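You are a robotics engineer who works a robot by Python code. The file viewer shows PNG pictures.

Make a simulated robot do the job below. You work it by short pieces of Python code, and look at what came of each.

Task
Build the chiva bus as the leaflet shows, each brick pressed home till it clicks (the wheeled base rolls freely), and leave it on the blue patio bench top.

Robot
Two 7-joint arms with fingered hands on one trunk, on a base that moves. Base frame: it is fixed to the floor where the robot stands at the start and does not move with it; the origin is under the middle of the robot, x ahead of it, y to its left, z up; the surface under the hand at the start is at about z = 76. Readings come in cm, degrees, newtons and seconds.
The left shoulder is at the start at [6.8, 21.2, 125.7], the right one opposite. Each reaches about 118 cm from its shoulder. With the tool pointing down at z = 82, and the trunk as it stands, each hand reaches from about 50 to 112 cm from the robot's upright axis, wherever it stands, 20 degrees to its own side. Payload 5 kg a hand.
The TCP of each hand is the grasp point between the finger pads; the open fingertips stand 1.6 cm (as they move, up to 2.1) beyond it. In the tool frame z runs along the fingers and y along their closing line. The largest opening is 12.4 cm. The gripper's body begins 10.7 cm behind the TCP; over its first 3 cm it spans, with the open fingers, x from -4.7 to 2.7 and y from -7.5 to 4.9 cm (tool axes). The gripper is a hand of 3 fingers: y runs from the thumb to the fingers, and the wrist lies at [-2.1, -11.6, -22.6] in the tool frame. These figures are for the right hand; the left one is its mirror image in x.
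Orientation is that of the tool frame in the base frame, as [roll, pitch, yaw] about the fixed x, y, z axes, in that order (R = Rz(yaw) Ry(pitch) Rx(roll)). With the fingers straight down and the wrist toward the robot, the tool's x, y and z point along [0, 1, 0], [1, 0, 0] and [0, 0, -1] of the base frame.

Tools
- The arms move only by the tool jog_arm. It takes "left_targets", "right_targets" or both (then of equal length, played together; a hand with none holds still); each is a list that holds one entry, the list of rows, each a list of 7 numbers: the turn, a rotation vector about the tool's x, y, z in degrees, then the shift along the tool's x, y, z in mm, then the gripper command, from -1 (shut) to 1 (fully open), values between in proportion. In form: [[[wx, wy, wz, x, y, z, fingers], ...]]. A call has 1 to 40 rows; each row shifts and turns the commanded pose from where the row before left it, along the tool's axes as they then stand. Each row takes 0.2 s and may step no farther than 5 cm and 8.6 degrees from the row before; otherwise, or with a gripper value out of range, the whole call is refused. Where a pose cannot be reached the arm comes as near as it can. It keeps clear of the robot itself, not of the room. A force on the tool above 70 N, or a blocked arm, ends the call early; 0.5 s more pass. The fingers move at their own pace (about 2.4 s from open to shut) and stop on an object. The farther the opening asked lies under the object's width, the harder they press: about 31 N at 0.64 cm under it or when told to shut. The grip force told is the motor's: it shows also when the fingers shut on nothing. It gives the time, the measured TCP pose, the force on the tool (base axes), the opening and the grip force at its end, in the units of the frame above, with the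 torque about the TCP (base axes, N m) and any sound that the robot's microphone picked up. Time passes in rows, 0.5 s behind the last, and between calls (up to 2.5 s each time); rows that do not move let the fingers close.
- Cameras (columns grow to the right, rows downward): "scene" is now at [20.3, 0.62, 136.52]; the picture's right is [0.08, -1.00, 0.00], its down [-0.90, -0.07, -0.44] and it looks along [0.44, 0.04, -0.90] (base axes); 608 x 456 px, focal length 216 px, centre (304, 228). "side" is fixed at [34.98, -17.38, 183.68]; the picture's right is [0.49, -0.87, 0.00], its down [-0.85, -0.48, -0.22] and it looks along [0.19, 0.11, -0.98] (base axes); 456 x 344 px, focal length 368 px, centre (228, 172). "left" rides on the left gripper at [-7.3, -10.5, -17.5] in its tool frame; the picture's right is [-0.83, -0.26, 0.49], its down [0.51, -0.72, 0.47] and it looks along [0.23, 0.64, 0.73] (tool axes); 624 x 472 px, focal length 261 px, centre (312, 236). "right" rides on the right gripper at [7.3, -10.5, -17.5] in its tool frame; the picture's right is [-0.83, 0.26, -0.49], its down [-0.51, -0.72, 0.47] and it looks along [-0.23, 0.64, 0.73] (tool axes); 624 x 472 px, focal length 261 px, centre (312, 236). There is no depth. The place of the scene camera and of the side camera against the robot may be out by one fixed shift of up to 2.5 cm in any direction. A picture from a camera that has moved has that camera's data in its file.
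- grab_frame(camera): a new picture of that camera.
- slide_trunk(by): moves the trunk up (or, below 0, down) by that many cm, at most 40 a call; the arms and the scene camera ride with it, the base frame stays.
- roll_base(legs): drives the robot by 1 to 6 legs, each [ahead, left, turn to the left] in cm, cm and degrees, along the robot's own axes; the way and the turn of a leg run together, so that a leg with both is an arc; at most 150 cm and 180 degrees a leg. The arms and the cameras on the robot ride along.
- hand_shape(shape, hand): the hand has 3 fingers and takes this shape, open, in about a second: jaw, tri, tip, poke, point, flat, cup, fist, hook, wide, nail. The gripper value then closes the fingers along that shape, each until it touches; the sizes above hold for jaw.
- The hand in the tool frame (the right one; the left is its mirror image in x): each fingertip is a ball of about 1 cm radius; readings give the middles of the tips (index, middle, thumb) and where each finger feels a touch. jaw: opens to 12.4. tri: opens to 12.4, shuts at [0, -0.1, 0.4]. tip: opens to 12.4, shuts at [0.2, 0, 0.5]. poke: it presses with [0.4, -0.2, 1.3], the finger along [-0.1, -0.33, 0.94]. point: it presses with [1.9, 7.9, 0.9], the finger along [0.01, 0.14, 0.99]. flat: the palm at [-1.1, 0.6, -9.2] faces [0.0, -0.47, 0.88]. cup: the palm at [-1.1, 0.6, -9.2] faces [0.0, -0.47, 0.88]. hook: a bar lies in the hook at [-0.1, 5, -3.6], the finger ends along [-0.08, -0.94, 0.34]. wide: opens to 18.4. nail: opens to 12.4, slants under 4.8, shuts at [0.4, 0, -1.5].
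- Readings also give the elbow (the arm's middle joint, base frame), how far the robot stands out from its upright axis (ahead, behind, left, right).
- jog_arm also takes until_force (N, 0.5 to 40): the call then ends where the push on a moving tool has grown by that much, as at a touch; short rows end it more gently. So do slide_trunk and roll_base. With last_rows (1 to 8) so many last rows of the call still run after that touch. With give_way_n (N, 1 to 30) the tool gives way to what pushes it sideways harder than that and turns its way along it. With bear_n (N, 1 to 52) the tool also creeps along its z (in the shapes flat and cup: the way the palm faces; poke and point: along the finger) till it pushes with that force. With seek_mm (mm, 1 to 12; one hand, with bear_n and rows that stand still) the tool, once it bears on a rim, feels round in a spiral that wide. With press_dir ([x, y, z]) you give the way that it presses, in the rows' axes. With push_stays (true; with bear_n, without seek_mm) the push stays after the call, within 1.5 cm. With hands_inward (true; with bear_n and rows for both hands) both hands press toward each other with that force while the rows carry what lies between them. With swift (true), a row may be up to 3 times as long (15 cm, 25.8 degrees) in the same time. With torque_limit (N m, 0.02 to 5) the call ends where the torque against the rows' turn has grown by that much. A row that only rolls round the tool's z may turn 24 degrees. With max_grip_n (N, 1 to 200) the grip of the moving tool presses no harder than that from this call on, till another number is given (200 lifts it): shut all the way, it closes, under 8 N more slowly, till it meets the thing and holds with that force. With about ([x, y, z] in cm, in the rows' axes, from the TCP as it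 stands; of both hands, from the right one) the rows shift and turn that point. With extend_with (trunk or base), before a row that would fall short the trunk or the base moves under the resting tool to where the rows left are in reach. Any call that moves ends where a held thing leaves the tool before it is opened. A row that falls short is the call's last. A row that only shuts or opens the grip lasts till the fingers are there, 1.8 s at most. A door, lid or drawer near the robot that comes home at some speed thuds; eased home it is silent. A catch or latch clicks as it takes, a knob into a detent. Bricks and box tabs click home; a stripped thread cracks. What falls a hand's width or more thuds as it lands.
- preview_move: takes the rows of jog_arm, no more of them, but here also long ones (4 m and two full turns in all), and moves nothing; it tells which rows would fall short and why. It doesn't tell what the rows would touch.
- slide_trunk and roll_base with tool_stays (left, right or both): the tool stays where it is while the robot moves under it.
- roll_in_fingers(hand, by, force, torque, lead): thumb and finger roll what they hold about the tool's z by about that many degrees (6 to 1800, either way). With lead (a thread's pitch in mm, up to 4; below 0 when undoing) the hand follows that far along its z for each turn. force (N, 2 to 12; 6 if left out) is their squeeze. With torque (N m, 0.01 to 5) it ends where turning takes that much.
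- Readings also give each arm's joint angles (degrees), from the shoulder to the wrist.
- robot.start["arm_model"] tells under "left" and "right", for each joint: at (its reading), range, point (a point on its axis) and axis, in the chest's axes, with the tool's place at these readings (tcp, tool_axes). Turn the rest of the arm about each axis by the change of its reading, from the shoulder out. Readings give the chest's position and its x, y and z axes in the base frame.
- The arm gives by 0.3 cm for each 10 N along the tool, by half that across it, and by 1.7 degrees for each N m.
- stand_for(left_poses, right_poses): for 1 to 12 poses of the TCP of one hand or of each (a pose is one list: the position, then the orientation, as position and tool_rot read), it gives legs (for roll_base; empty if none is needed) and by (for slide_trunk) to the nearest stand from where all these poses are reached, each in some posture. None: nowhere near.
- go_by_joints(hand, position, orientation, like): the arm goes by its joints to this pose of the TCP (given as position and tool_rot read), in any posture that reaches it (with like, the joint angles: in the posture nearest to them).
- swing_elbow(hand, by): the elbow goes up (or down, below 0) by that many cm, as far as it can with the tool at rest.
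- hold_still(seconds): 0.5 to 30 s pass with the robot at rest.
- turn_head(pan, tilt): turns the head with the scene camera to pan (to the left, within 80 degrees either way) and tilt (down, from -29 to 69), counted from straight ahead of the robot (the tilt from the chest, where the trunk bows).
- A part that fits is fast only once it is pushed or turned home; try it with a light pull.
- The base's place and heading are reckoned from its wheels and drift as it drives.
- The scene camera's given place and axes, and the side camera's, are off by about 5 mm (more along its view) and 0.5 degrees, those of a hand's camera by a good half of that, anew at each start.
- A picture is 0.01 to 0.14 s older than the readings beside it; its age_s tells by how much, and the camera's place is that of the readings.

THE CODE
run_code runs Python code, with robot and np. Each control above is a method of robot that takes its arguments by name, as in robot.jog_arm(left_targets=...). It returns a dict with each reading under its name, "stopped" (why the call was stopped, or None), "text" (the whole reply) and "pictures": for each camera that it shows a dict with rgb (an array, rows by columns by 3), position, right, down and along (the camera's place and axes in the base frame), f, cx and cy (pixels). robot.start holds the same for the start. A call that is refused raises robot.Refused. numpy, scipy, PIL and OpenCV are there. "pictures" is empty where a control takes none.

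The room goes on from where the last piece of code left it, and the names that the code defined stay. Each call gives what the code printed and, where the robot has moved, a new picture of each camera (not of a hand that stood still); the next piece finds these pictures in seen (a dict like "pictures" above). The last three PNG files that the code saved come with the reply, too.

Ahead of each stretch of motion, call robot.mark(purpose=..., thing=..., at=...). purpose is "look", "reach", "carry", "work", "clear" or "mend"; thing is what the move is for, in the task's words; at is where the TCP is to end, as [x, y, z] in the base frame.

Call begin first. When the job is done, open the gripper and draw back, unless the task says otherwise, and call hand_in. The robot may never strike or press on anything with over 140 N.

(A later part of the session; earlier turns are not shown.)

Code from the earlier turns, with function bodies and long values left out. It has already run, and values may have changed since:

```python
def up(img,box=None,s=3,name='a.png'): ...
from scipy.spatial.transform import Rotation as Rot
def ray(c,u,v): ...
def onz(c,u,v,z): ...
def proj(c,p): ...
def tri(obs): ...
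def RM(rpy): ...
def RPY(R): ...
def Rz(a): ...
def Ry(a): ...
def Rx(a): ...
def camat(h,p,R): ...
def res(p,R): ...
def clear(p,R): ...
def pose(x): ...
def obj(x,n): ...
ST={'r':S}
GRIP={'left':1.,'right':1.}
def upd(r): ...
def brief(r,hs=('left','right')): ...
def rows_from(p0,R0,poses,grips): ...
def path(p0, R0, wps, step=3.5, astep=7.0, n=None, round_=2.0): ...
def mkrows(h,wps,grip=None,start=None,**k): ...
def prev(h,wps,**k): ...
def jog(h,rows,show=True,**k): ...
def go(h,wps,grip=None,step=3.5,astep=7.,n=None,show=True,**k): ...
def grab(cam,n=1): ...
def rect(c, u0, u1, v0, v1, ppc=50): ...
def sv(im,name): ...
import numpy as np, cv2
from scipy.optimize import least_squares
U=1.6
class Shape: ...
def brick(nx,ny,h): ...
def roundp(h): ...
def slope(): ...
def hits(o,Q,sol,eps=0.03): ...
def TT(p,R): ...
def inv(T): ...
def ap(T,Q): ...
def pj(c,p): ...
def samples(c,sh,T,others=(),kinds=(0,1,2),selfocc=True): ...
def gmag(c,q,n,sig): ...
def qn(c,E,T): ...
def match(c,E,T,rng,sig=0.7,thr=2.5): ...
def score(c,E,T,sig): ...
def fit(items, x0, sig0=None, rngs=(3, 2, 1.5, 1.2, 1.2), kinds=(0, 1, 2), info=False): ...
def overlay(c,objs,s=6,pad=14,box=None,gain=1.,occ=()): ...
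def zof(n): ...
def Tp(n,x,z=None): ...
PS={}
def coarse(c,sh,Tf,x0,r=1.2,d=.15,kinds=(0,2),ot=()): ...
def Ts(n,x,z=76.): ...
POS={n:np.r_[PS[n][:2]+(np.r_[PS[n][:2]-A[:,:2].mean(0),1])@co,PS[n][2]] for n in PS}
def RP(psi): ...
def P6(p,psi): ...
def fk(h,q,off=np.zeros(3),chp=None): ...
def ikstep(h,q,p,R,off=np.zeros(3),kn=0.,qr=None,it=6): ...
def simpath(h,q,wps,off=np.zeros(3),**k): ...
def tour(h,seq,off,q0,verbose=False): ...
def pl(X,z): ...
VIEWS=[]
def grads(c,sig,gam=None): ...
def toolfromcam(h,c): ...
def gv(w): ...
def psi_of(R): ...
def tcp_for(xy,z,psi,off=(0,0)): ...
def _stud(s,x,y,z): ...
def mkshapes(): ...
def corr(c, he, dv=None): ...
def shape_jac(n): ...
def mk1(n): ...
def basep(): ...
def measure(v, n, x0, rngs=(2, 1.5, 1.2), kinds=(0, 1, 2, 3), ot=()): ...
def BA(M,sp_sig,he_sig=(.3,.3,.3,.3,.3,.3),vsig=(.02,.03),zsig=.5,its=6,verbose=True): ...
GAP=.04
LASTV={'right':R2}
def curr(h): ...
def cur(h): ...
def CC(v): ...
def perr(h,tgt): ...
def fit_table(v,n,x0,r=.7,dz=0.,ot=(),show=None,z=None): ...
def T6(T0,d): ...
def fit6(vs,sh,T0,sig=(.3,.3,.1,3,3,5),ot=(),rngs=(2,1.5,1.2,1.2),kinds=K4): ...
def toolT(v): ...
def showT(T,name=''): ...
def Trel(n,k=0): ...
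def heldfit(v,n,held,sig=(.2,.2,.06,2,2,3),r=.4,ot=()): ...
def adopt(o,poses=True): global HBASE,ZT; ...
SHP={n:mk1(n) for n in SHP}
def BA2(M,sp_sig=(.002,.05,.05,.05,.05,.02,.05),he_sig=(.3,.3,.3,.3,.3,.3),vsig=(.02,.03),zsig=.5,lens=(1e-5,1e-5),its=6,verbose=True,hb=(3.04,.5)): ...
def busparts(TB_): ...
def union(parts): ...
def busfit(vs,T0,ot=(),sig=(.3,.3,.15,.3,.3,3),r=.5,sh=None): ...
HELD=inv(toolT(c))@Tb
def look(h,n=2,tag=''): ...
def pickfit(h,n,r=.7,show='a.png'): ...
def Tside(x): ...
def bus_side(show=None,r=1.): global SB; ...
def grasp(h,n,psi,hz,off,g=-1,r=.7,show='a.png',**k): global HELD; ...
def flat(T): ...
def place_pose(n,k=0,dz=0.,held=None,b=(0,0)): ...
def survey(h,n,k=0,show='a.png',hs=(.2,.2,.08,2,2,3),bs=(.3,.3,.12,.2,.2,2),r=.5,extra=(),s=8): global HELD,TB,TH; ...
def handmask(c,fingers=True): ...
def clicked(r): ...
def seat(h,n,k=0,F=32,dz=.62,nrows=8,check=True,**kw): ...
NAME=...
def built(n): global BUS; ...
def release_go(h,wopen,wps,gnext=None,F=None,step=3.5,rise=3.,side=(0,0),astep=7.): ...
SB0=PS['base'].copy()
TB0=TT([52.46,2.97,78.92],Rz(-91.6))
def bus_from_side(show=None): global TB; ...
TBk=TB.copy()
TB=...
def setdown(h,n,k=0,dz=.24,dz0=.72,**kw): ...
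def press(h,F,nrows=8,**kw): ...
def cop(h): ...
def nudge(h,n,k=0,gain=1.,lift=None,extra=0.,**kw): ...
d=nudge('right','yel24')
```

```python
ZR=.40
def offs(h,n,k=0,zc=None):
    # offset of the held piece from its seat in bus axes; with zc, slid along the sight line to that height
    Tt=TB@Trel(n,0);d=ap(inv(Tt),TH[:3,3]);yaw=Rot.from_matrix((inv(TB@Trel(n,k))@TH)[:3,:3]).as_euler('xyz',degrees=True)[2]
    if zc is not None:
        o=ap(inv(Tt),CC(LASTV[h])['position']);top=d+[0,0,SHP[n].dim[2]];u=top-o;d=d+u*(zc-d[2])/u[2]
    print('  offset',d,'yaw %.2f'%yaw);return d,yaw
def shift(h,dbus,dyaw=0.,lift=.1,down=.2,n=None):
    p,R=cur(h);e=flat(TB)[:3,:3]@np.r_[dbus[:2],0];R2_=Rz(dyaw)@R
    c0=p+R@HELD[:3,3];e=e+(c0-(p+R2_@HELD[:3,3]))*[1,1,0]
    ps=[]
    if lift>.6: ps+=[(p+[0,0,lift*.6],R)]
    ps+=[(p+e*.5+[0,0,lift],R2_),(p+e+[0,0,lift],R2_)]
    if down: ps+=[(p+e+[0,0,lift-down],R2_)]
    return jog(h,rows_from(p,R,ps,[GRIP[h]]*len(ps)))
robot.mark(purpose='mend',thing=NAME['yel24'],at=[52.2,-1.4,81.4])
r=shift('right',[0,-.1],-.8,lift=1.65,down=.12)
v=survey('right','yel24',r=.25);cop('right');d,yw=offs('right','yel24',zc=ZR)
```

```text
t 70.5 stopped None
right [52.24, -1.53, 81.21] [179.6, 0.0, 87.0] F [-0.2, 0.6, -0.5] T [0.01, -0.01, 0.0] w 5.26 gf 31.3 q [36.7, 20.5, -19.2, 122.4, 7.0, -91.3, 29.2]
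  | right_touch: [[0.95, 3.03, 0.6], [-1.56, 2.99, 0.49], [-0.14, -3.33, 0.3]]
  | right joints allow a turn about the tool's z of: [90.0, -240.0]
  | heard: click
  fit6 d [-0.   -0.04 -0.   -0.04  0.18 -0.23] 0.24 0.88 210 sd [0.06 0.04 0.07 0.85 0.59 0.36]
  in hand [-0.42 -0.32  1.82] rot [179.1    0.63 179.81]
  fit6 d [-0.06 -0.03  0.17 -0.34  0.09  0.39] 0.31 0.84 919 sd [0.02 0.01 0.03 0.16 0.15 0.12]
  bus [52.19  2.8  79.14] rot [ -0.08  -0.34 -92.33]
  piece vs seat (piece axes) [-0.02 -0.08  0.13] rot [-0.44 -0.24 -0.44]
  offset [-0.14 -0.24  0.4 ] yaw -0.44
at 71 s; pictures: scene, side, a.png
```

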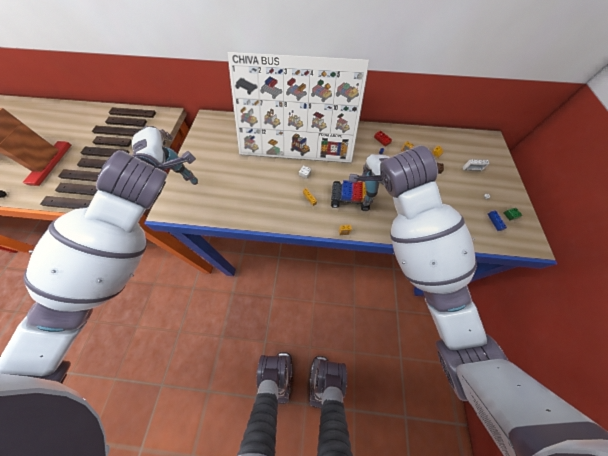

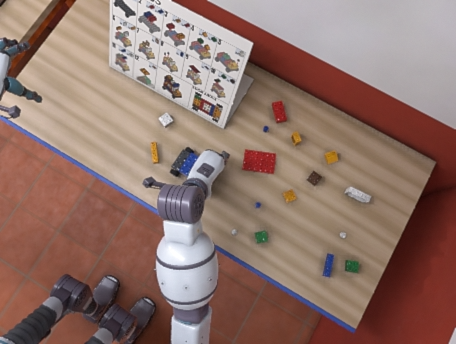

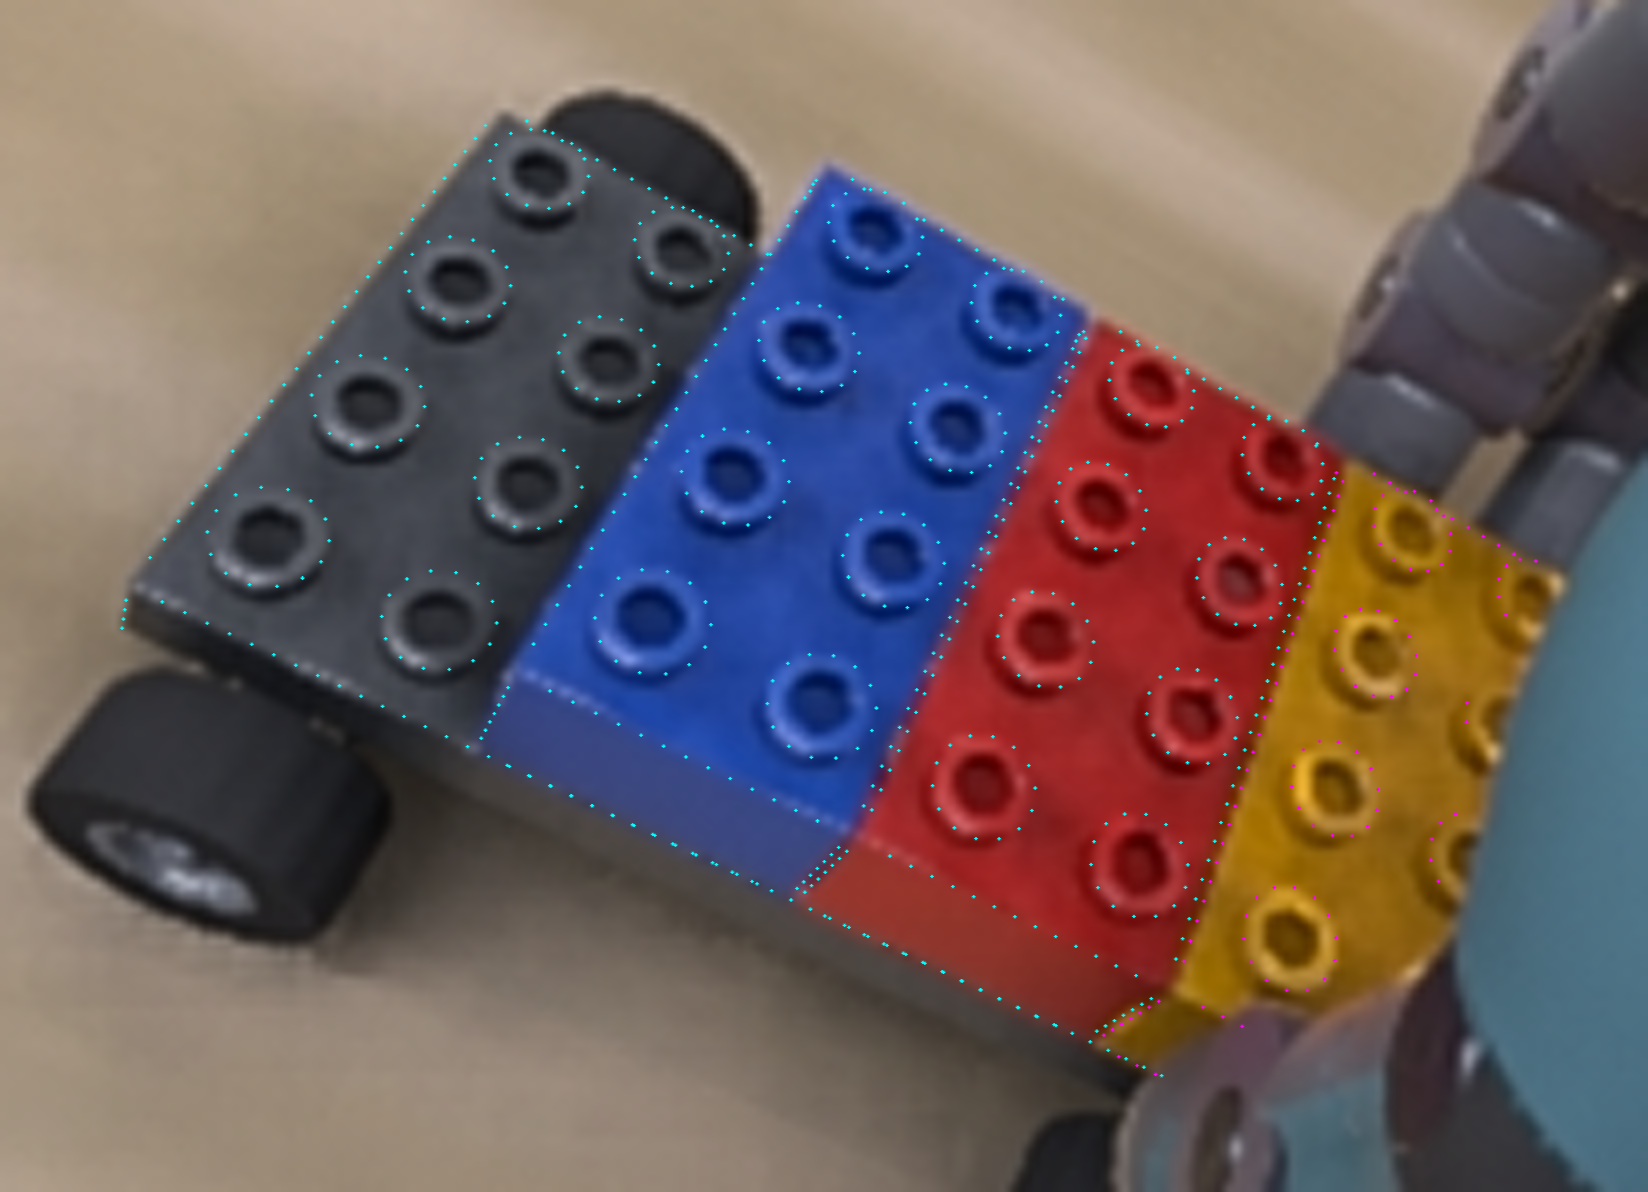

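```python
built('yel24')
x=POS['red2'];H=tcp_for(x[:2],81.3,x[2]+90,(-.25,-.2));print(x)
robot.mark(purpose='clear',thing=NAME['yel24'],at=[52.2,-1.5,84.])
p,R=cur('right');g=gv(8.4)
rows=[[0,0,0,0,0,3,-1],[0,0,0,0,0,0,g]];p=p-[0,0,.3]
ps=path(p,R,[(p+[0,0,3],R),(np.array([60,-9,86.5]),RP(10)),(H[0]+[-3,-.3,4.2],RP(38)),H])
robot.mark(purpose='reach',thing=NAME['red2'],at=list(H[0]-[0,0,3.5]))
r=jog('right',rows+rows_from(p,R,ps,[g]*len(ps)))
x=pickfit('right','red2');perr('right',H);bus_from_side('b.png')
```

```text
[ 80.55 -10.06 -48.21]
t 75.2 stopped None
right [80.48, -9.93, 81.14] [179.9, -0.2, 131.4] F [-0.2, -0.1, 0.2] T [-0.01, -0.01, -0.01] w 8.44 gf 0.0 q [71.6, 21.0, -19.7, 62.6, 50.6, -72.5, -35.3]
  | right joints allow a turn about the tool's z of: [160.0, -50.0]
  red2 [ 80.82 -10.05 -48.3 ] 0.26 0.85 342
  pose [80.54 -9.87 81.13] err [ 0.01 -0.13 -0.17] rot err [ 0.28  0.05 -0.27]
  side bus [ 51.57   3.17 -93.38] 0.27 0.8
  bus by side cam [52.25  2.87 78.92] rot [  0.     0.   -93.07]
at 75 s; pictures: scene, right, side, a.png, b.png
```

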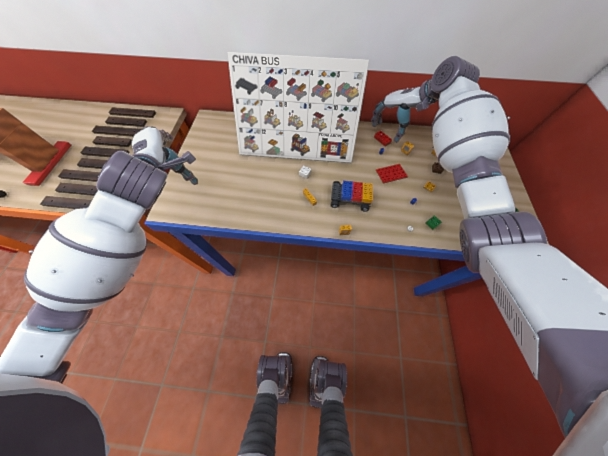

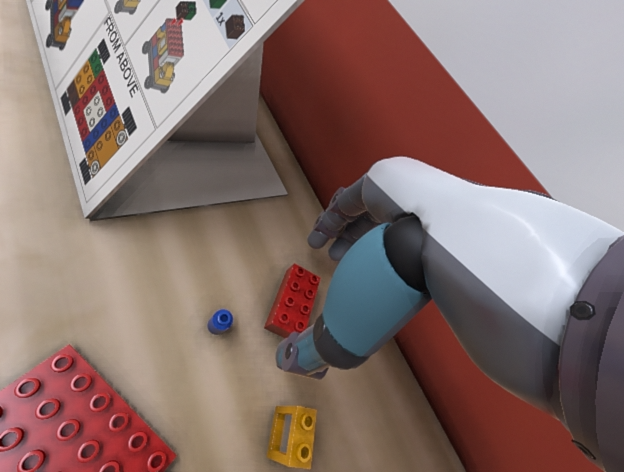

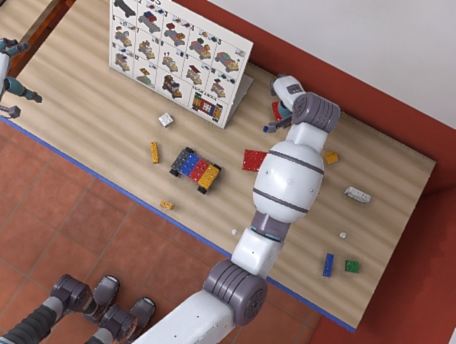

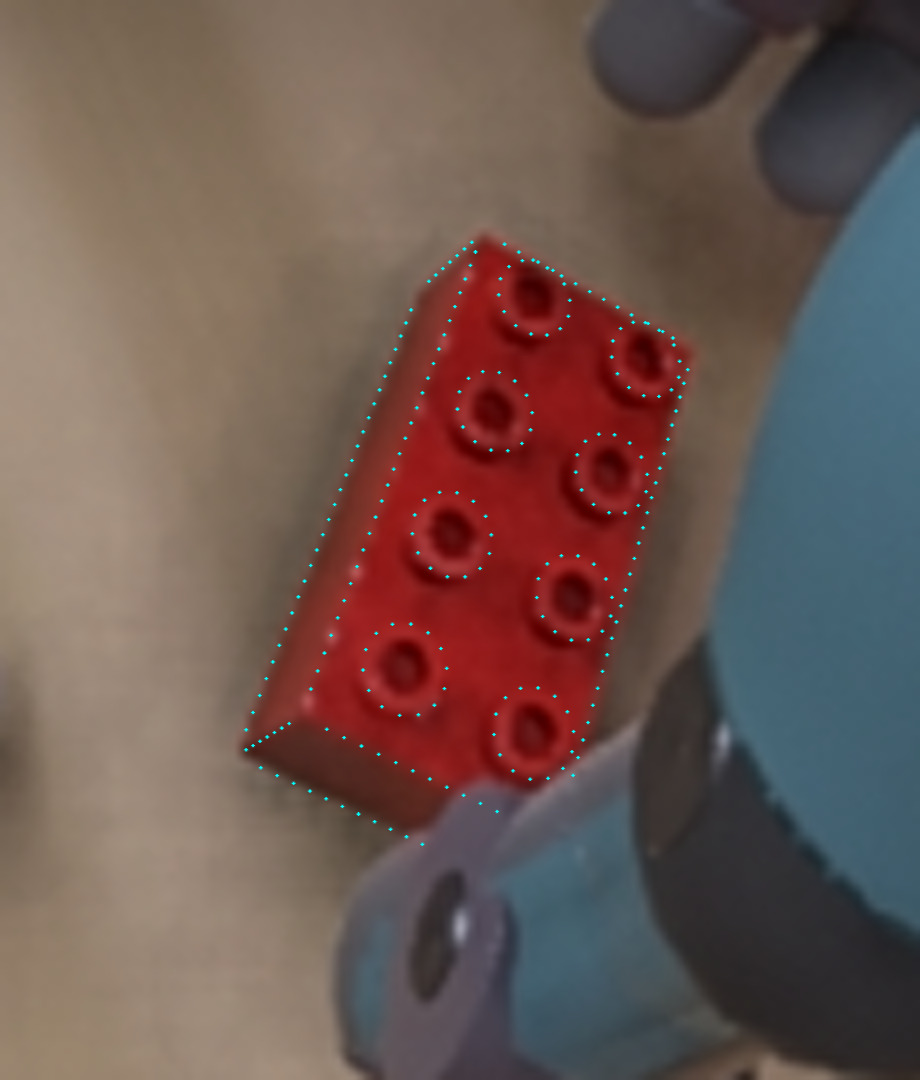

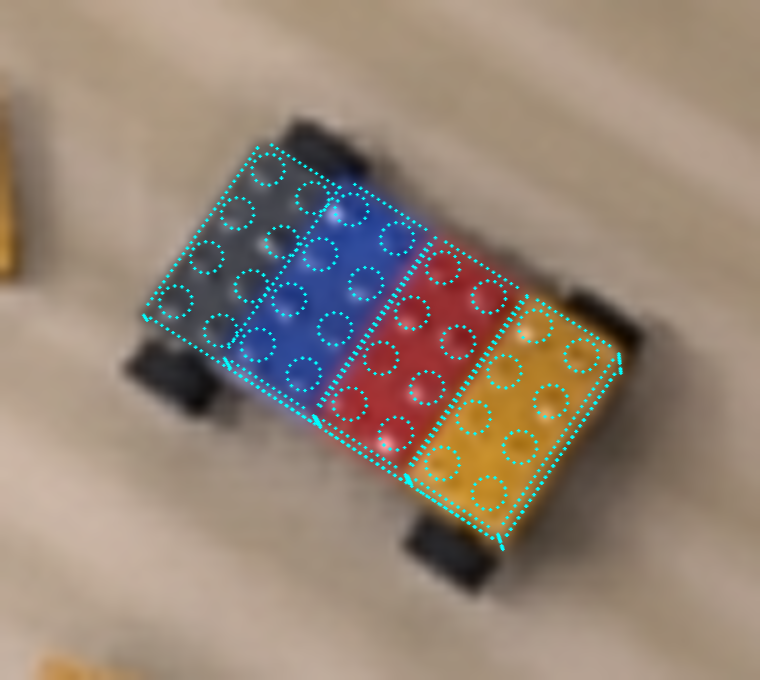

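```python
WP=np.array([4.9,1.35,3.5,4.7,-1.65,1.3])
def wheel_edges(w):
    ax,r,yi,yo,zc,th=w;E=[]
    for sx in(-1,1):
        for sy in(-1,1):
            for y in(yi,yo):
                for a in np.arange(32)*2*np.pi/32: E.append([sx*ax+r*np.cos(a),sy*y,zc+r*np.sin(a),-np.sin(a),0,np.cos(a),0])
    s=Shape();c=[(-6.36,-3.16),(6.36,-3.16),(6.36,3.16),(-6.36,3.16)]
    for i in range(4): s.line((*c[i],-th),(*c[(i+1)%4],-th),2)
    return np.array(E+s.E)
def wheel_sol(w):
    ax,r,yi,yo,zc,th=w;S_=[];a=np.arange(16)*2*np.pi/16;N=np.c_[np.cos(a),0*a,np.sin(a)]
    for sx in(-1,1):
        for sy in(-1,1):
            lo,hi=sorted((sy*yi,sy*yo));S_.append((np.vstack([N,[0,1,0],[0,-1,0]]),np.r_[N@[sx*ax,0,zc]+r*np.cos(np.pi/16),hi,-lo]))
    return S_
vs=[[v for v in VIEWS if v['tag']==t][0] for t in('red1 touch','blue24 over','yel24 over')]
Ts_=[]
for v,T0,bl in zip(vs,(TT([52.5,2.9,78.98],Rz(-91.3)),TT([52.37,2.93,78.93],Rz(-91.9)),TT([52.15,2.94,79.04],Rz(-92.76))),(['red1'],['red1','blue24'],['red1','blue24','yel24'])):
    ot=[(SHP[n],T0@Trel(n)) for n in bl];Ts_.append((busfit([v],T0,ot,sh=SHP['base'],r=.16),ot))
w=WP.copy()
for rng in(4,3,2,1.5,1.5):
    D=[]
    for v,(T,ot) in zip(vs,Ts_):
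        sh=Shape();sh.E=np.c_[wheel_edges(w)];sh.sol=wheel_sol(w)+[(np.vstack([np.eye(3),-np.eye(3)]),np.r_[6.36,3.16,0,6.36,3.16,w[5]])]
        E=samples(CC(v),sh,T,ot);idx=[np.argmin(np.abs(sh.E[:,:6]-e[:6]).sum(1)) for e in E];q,nn,ww=match(CC(v),E,T,rng);D.append((CC(v),T,idx,q,nn,ww))
    f=lambda w:np.concatenate([((pj(c,ap(T,wheel_edges(w)[idx,:3]))-q)*nn).sum(1)*np.sqrt(ww) for c,T,idx,q,nn,ww in D])
    w=least_squares(lambda y:np.r_[f(y),(y-WP)*2],w,loss='cauchy',f_scale=.3*rng).x
print(w);WP=w
def basep():
    s=Shape();s.box((-4*U+GAP,-2*U+GAP,-WP[5]),(4*U-GAP,2*U-GAP,0),bottom=False);s.studs=[]
    for i in range(8):
        for j in range(4): s.stud((i-3.5)*U,(j-1.5)*U,0)
    s.E+=wheel_edges(WP).tolist();s.sol+=wheel_sol(WP);s.dim=(12.8,6.4,0);return s.done()
SHP['base']=basep();BUS=union(busparts(np.eye(4)))
sv(overlay(CC(vs[1]),[(SHP['base'],Ts_[1][0])],8,occ=Ts_[1][1]),'a.png')
```

```text
fit6 d [-0.01 -0.02  0.05  0.04 -0.17  0.07] 0.26 0.93 519 sd [0.03 0.01 0.05 0.27 0.25 0.17]
  fit6 d [-0.01  0.01  0.01  0.01 -0.05  0.01] 0.27 0.86 340 sd [0.03 0.02 0.05 0.24 0.26 0.17]
  fit6 d [ 0.   -0.01  0.02 -0.04 -0.07  0.08] 0.24 0.91 309 sd [0.04 0.01 0.08 0.28 0.28 0.18]
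[ 4.89  1.34  3.38  4.62 -1.78  0.96]
at 75 s; pictures: a.png
```

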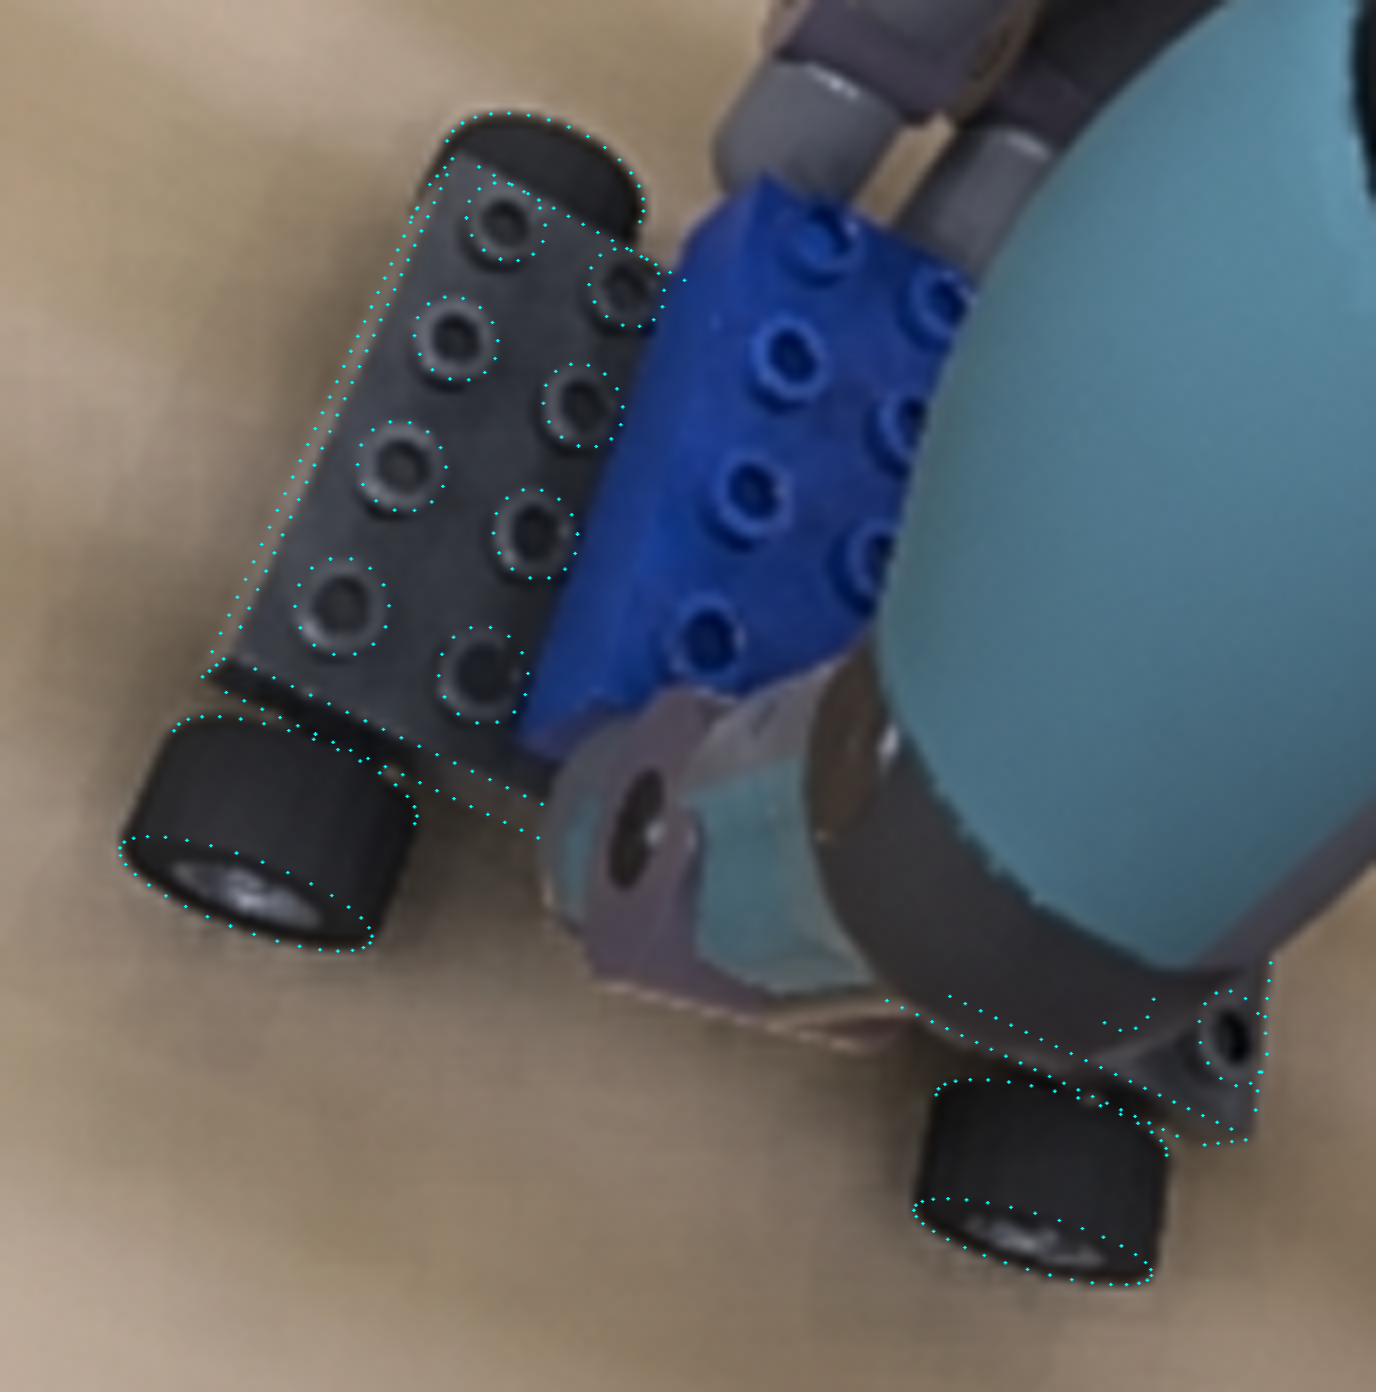

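```python
HBASE=3.12;TB=TT([52.2,2.88,78.99],Rz(-92.8))
v=grasp('right','red2',POS['red2'][2]+90,1.85,(-.25,-.2),show=None)
if ST['r']['right_grip_force']>15:
    H=place_pose('red2',dz=1.3,b=(-.5,0));p,R=cur('right')
    robot.mark(purpose='carry',thing=NAME['red2'],at=list(place_pose('red2')[0]))
    r=go('right',[(p+[0,0,3],R),(p+[-4,0,8.],RP(38)),(np.array([59,-7,86.3]),RP(8)),(H[0]+[.3,-2,3.4],RP(-2)),(H[0]+[0,0,2.],H[1]),H])
    v=survey('right','red2',s=7);perr('right',H)
```

```text
t 77.7 stopped None
right [80.7, -9.65, 77.58] [-179.9, 0.0, 131.9] F [1.1, 0.6, 1.2] T [0.02, -0.03, -0.04] w 5.87 gf 31.1 q [70.9, 20.0, -20.2, 59.2, 50.5, -69.5, -38.1]
  | right_touch: [[0.9, 3.2, 0.71], [-1.63, 3.04, 0.53], [-0.07, -3.32, 0.35]]
  | right joints allow a turn about the tool's z of: [150.0, -40.0]
  pose [80.72 -9.61 77.6 ] err [-0.08  0.12 -0.12] rot err [-0.08 -0.01  0.32]
  red2 [ 80.68 -10.13 -48.05] 0.29 0.84 210
  in hand [-0.36 -0.37  1.74] rot [-179.95   -0.07 -179.93]
t 81.8 stopped None
right [52.91, 8.55, 82.15] [-179.7, 0.2, 87.0] F [0.4, -0.1, 0.8] T [-0.03, 0.02, 0.0] w 5.26 gf 31.5 q [42.6, 13.7, -29.0, 119.3, 0.2, -96.6, 34.2]
  | right_touch: [[0.79, 2.99, 0.57], [-1.72, 2.97, 0.47], [-0.04, -3.33, 0.43]]
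  | right joints allow a turn about the tool's z of: [80.0, -240.0]
  fit6 d [-0.02 -0.03 -0.02 -0.23  0.34  0.24] 0.22 0.93 209 sd [0.05 0.04 0.07 0.62 0.59 0.32]
  in hand [-0.39 -0.32  1.75] rot [179.72   0.17 179.82]
  fit6 d [ 0.02  0.02 -0.01 -0.    0.03  0.05] 0.26 0.82 497 sd [0.01 0.02 0.03 0.17 0.16 0.11]
  bus [52.12  2.96 78.98] rot [ -0.03  -0.   -92.75]
  piece vs seat (piece axes) [-0.45  0.23  1.41] rot [-0.57 -0.35  0.06]
  pose [52.94  8.56 82.14] err [0.09 0.05 0.11] rot err [-0.09  0.27 -0.14]
at 82 s; pictures: scene, right, side, a.png
```

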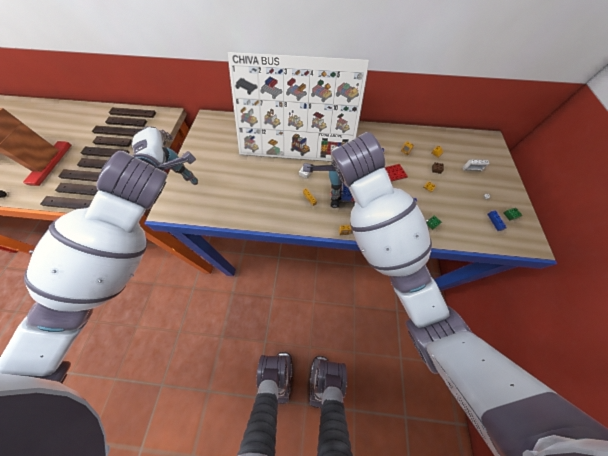

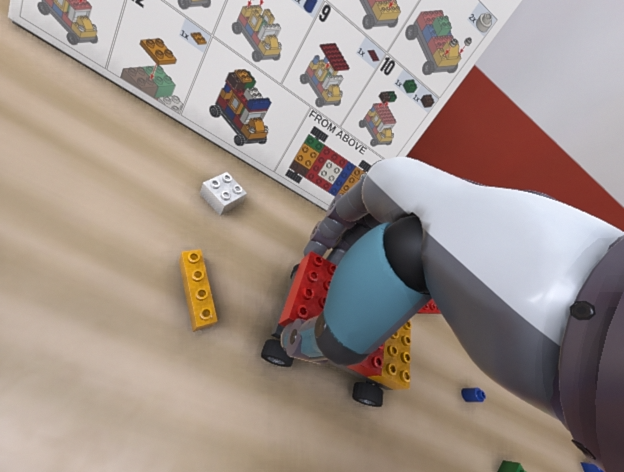

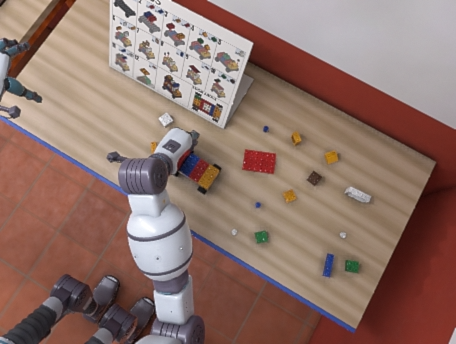

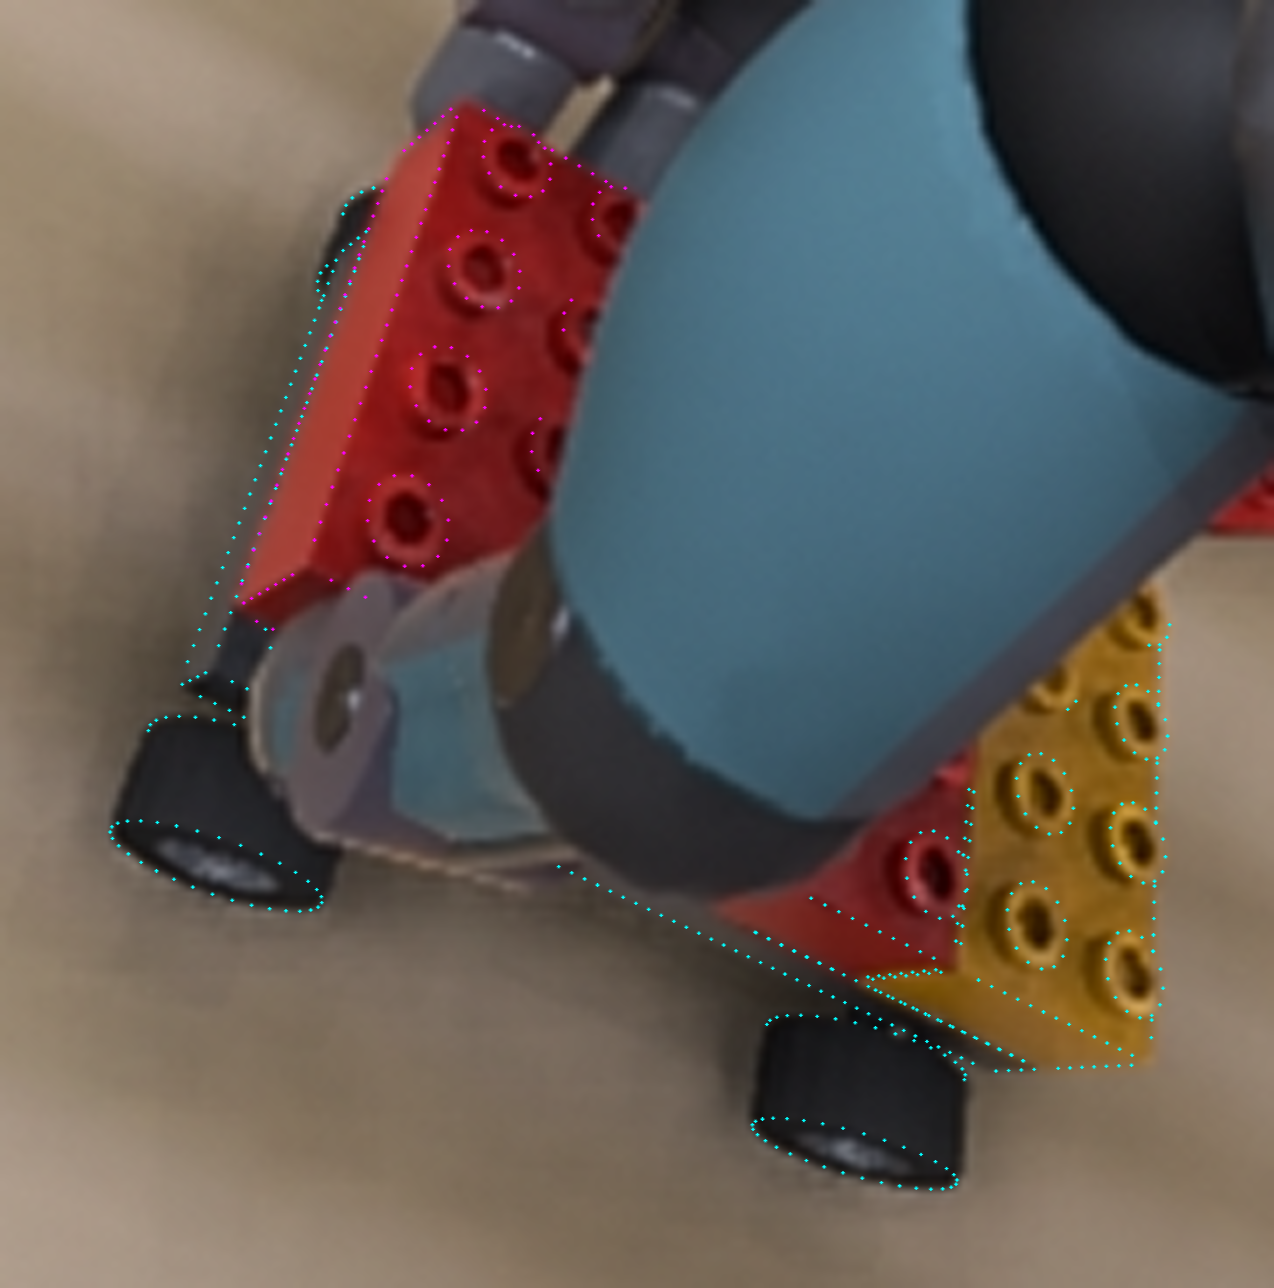

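```python
def setdown(h,n,k=0,dz=.27,dz0=.75,b=(0,-.04),**kw):
    A=place_pose(n,k,dz=dz0,b=b);B=place_pose(n,k,dz=dz,b=b);robot.mark(purpose='work',thing=NAME[n],at=[float(a) for a in place_pose(n,k)[0]])
    p,R=cur(h);ps=path(p,R,[A],n=2)+[(A[0]*.6+B[0]*.4,B[1]),B]
    r=jog(h,rows_from(p,R,ps,[GRIP[h]]*4))
    return check(h,n,k,**kw)
def check(h,n,k=0,**kw):
    v=survey(h,n,k,r=.25,**kw);cop(h);F=ST['r'][h+'_force'][2]
    return offs(h,n,k,zc=ZR if F>1.5 else None)
d,yw=setdown('right','red2',s=7)
if abs(d[0])<.08 and -.09<d[1]<.04:
    ok=press('right',34);v=survey('right','red2',hs=(.2,.2,.15,2,2,3),r=.25,s=7)
```

```text
t 82.9 stopped None
right [52.76, 8.14, 81.2] [179.8, 0.0, 87.0] F [0.0, -0.1, 0.9] T [0.03, 0.02, 0.01] w 5.26 gf 31.4 q [41.3, 14.3, -29.0, 119.4, -0.2, -94.8, 34.4]
  | right_touch: [[0.83, 3.02, 0.44], [-1.55, 3.11, 0.51], [0.0, -3.34, 0.45]]
  | right joints allow a turn about the tool's z of: [80.0, -250.0]
  fit6 d [ 0.02 -0.   -0.01  0.08 -0.01  0.01] 0.22 0.92 208 sd [0.06 0.03 0.07 0.62 0.6  0.33]
  in hand [-0.39 -0.3   1.76] rot [179.72   0.09 179.82]
  fit6 d [ 0.04  0.01 -0.    0.01  0.03 -0.03] 0.24 0.82 439 sd [0.01 0.03 0.04 0.17 0.16 0.11]
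  bus [52.22  2.8  78.97] rot [ -0.03   0.01 -92.78]
  piece vs seat (piece axes) [-0.19 -0.02  0.45] rot [-0.08 -0.14  0.08]
  offset [-0.19 -0.02  0.45] yaw 0.08
at 83 s; pictures: scene, right, side, a.png
```

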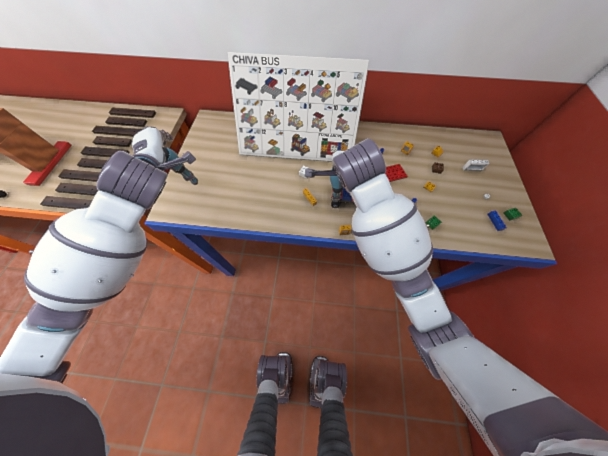

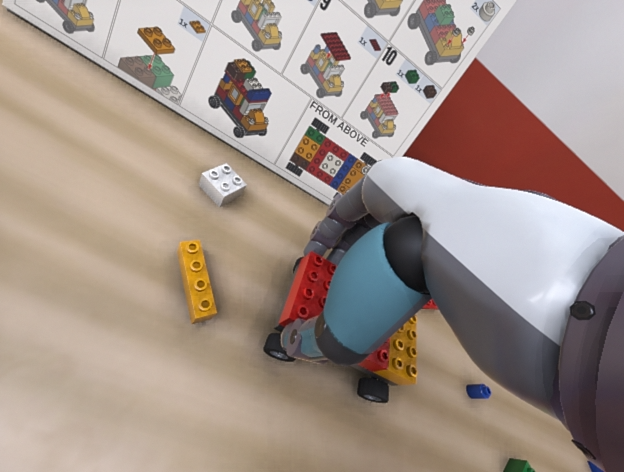

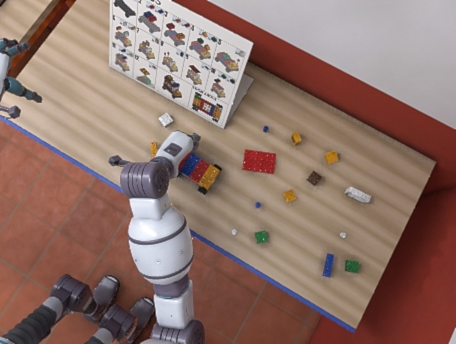

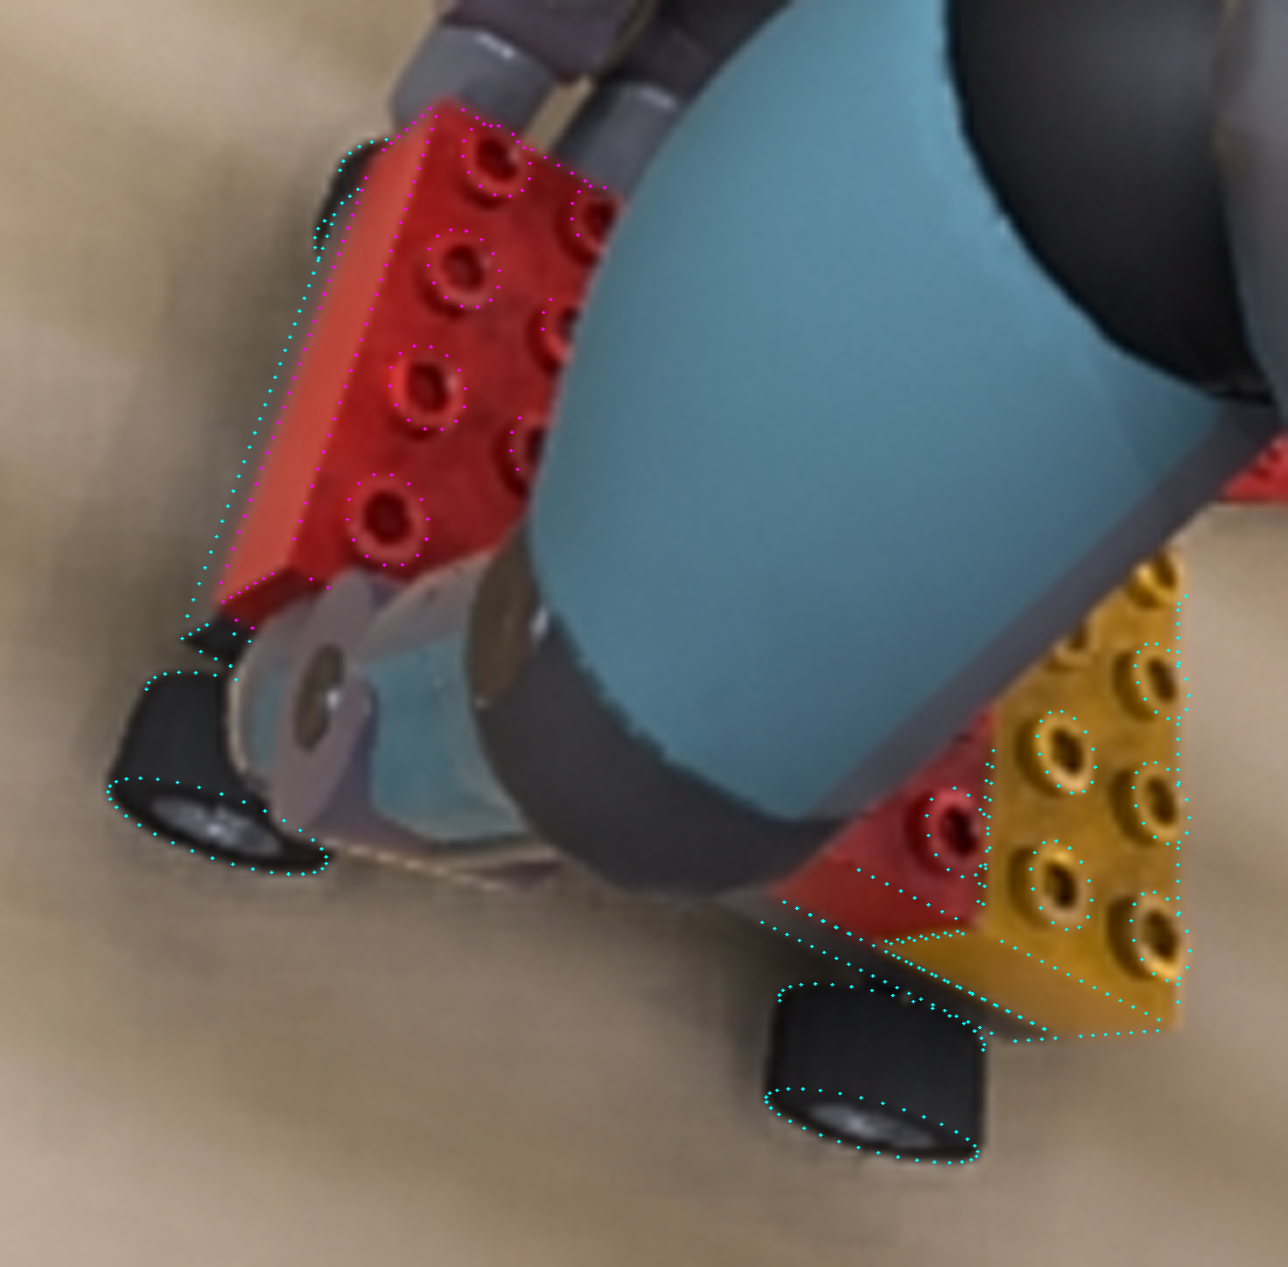

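```python
for v in VIEWS[-2:]: fit_table(v,'yel14',[50.8,16.3,-51.8],r=.4)
r=shift('right',[.16,-.02],0,lift=.1,down=.25)
d,yw=check('right','red2',s=7)
fit_table(VIEWS[-1],'yel14',[50.8,16.3,-51.8],r=.4)
if abs(d[0])<.08 and -.09<d[1]<.04:
    ok=press('right',34);v=survey('right','red2',hs=(.2,.2,.15,2,2,3),r=.25,s=7)
```

```text
yel14 [ 50.78  16.44 -52.25] 0.31 0.88 227
  yel14 [ 50.9   16.45 -52.22] 0.32 0.83 227
t 83.8 stopped None
right [52.51, 8.03, 81.24] [179.7, 0.0, 87.0] F [0.9, -0.5, 5.6] T [0.02, 0.0, 0.01] w 5.26 gf 31.2 q [41.1, 14.4, -28.9, 119.6, -0.2, -94.7, 34.4]
  | right_touch: [[0.75, 3.07, 0.47], [-1.58, 3.08, 0.43], [0.0, -3.36, 0.41]]
  | right joints allow a turn about the tool's z of: [80.0, -250.0]
  fit6 d [ 0.02 -0.02 -0.   -0.12 -0.06 -0.03] 0.24 0.88 208 sd [0.06 0.04 0.07 0.65 0.61 0.32]
  in hand [-0.41 -0.28  1.77] rot [179.79   0.21 179.84]
  fit6 d [ 0.01 -0.01 -0.01 -0.    0.03  0.16] 0.24 0.81 439 sd [0.01 0.03 0.04 0.17 0.16 0.11]
  bus [52.07  2.69 78.96] rot [ -0.03  -0.   -92.62]
  piece vs seat (piece axes) [-0.18 -0.07  0.44] rot [ 0.1  -0.22 -0.05]
  contact at (piece axes) [-0.91 -0.04] F [ 0.9 -0.5  5.6]
  offset [-0.16 -0.05  0.4 ] yaw -0.05
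  yel14 [ 50.74  16.44 -52.22] 0.3 0.89 227
at 84 s; pictures: scene, side, a.png
```

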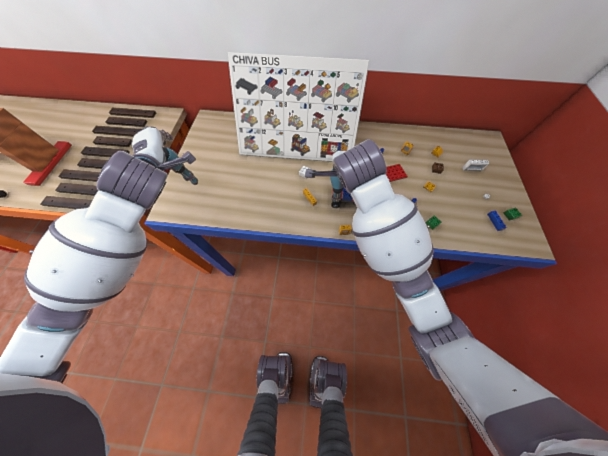

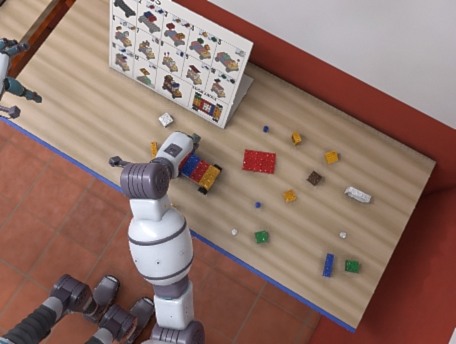

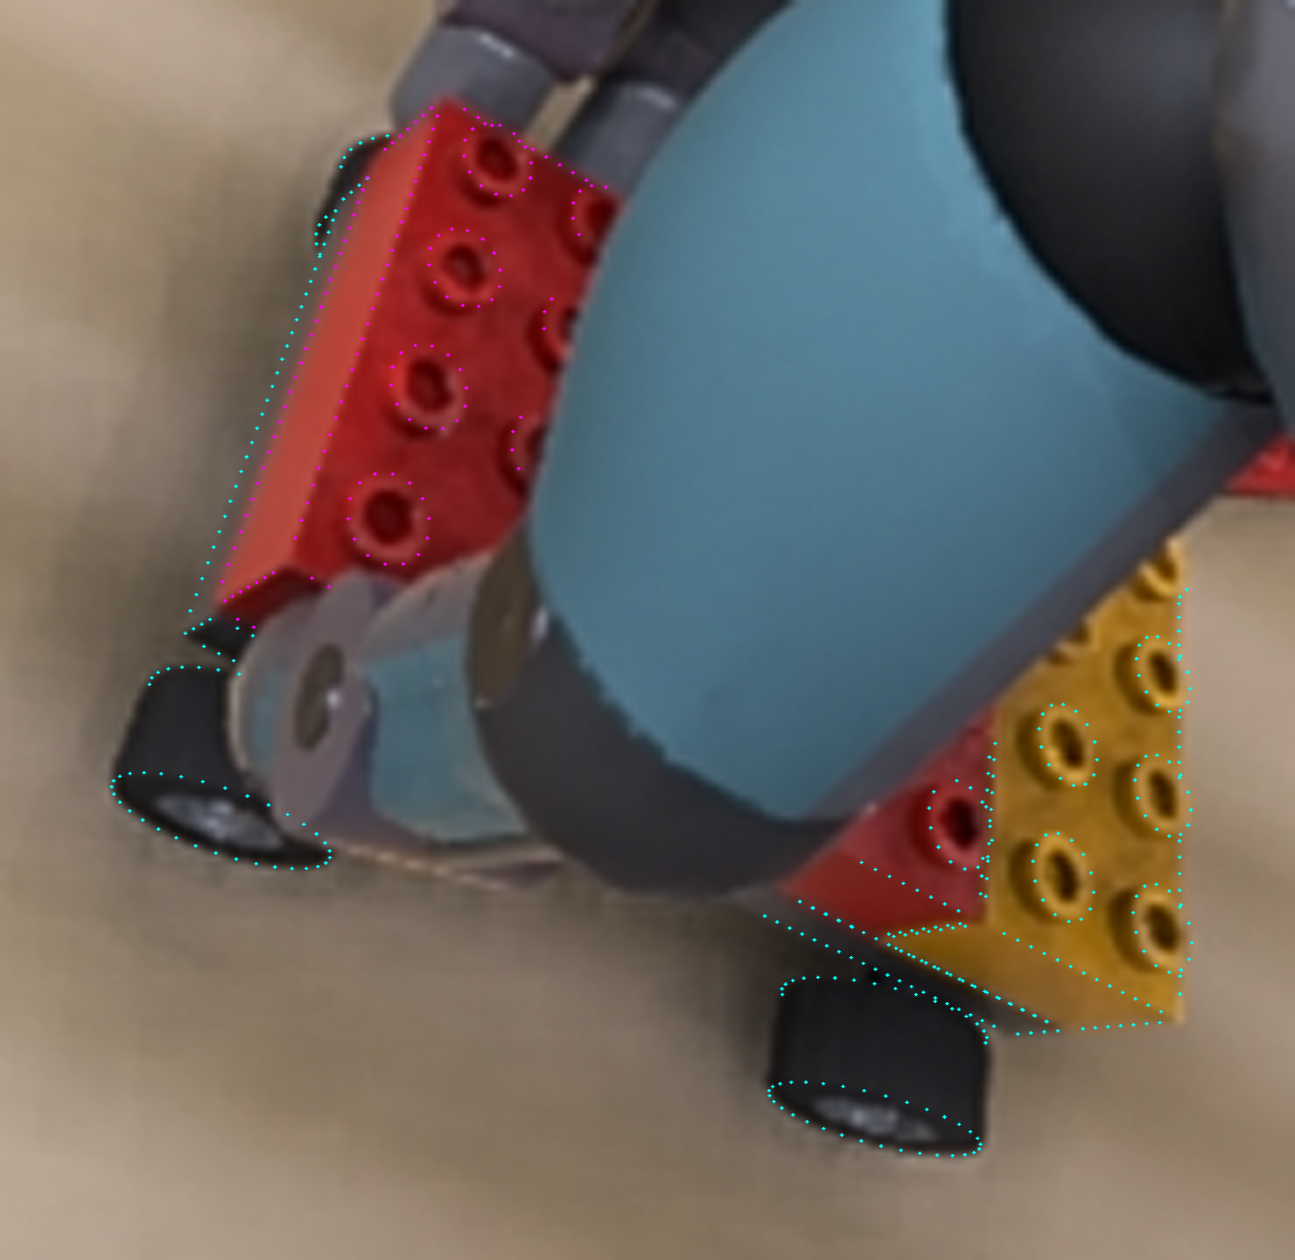

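```python
def zoom(v,box,s,name,pts=(),gain=1.):
    x0,y0,x1,y1=box;im=cv2.resize(np.clip(255*(np.clip(v['rgb'][y0:y1,x0:x1],0,255)/255.)**(1/gain),0,255).astype(np.uint8),None,fx=s,fy=s,interpolation=cv2.INTER_CUBIC)
    for P_,col in pts:
        for u,w_ in np.atleast_2d(pj(CC(v),P_)): cv2.circle(im,(int((u-x0)*s),int((w_-y0)*s)),4,col,1,cv2.LINE_AA)
    if name: sv(im,name)
    return im
v=VIEWS[-1]
cb=ap(TB,[[-6.36,-3.16,0],[-6.36,-3.16,-.96],[-6.36,3.16,0],[-6.36,3.16,-.96]]);ch=ap(TH,[[-1.56,-3.16,0],[-1.56,3.16,0],[-1.56,-3.16,1.9]])
zoom(v,(262,240,332,345),13,'a.png',[(cb,(0,255,255)),(ch,(0,255,0))],1.5)
SCv=grab('scene',3);SDv=grab('side',3)
up(np.clip(SCv['rgb'],0,255),(315,160,375,220),16,'b.png');up(np.clip(SDv['rgb'],0,255),(160,125,230,200),14,'c.png')
```

```text
at 84 s; pictures: a.png, b.png, c.png
```

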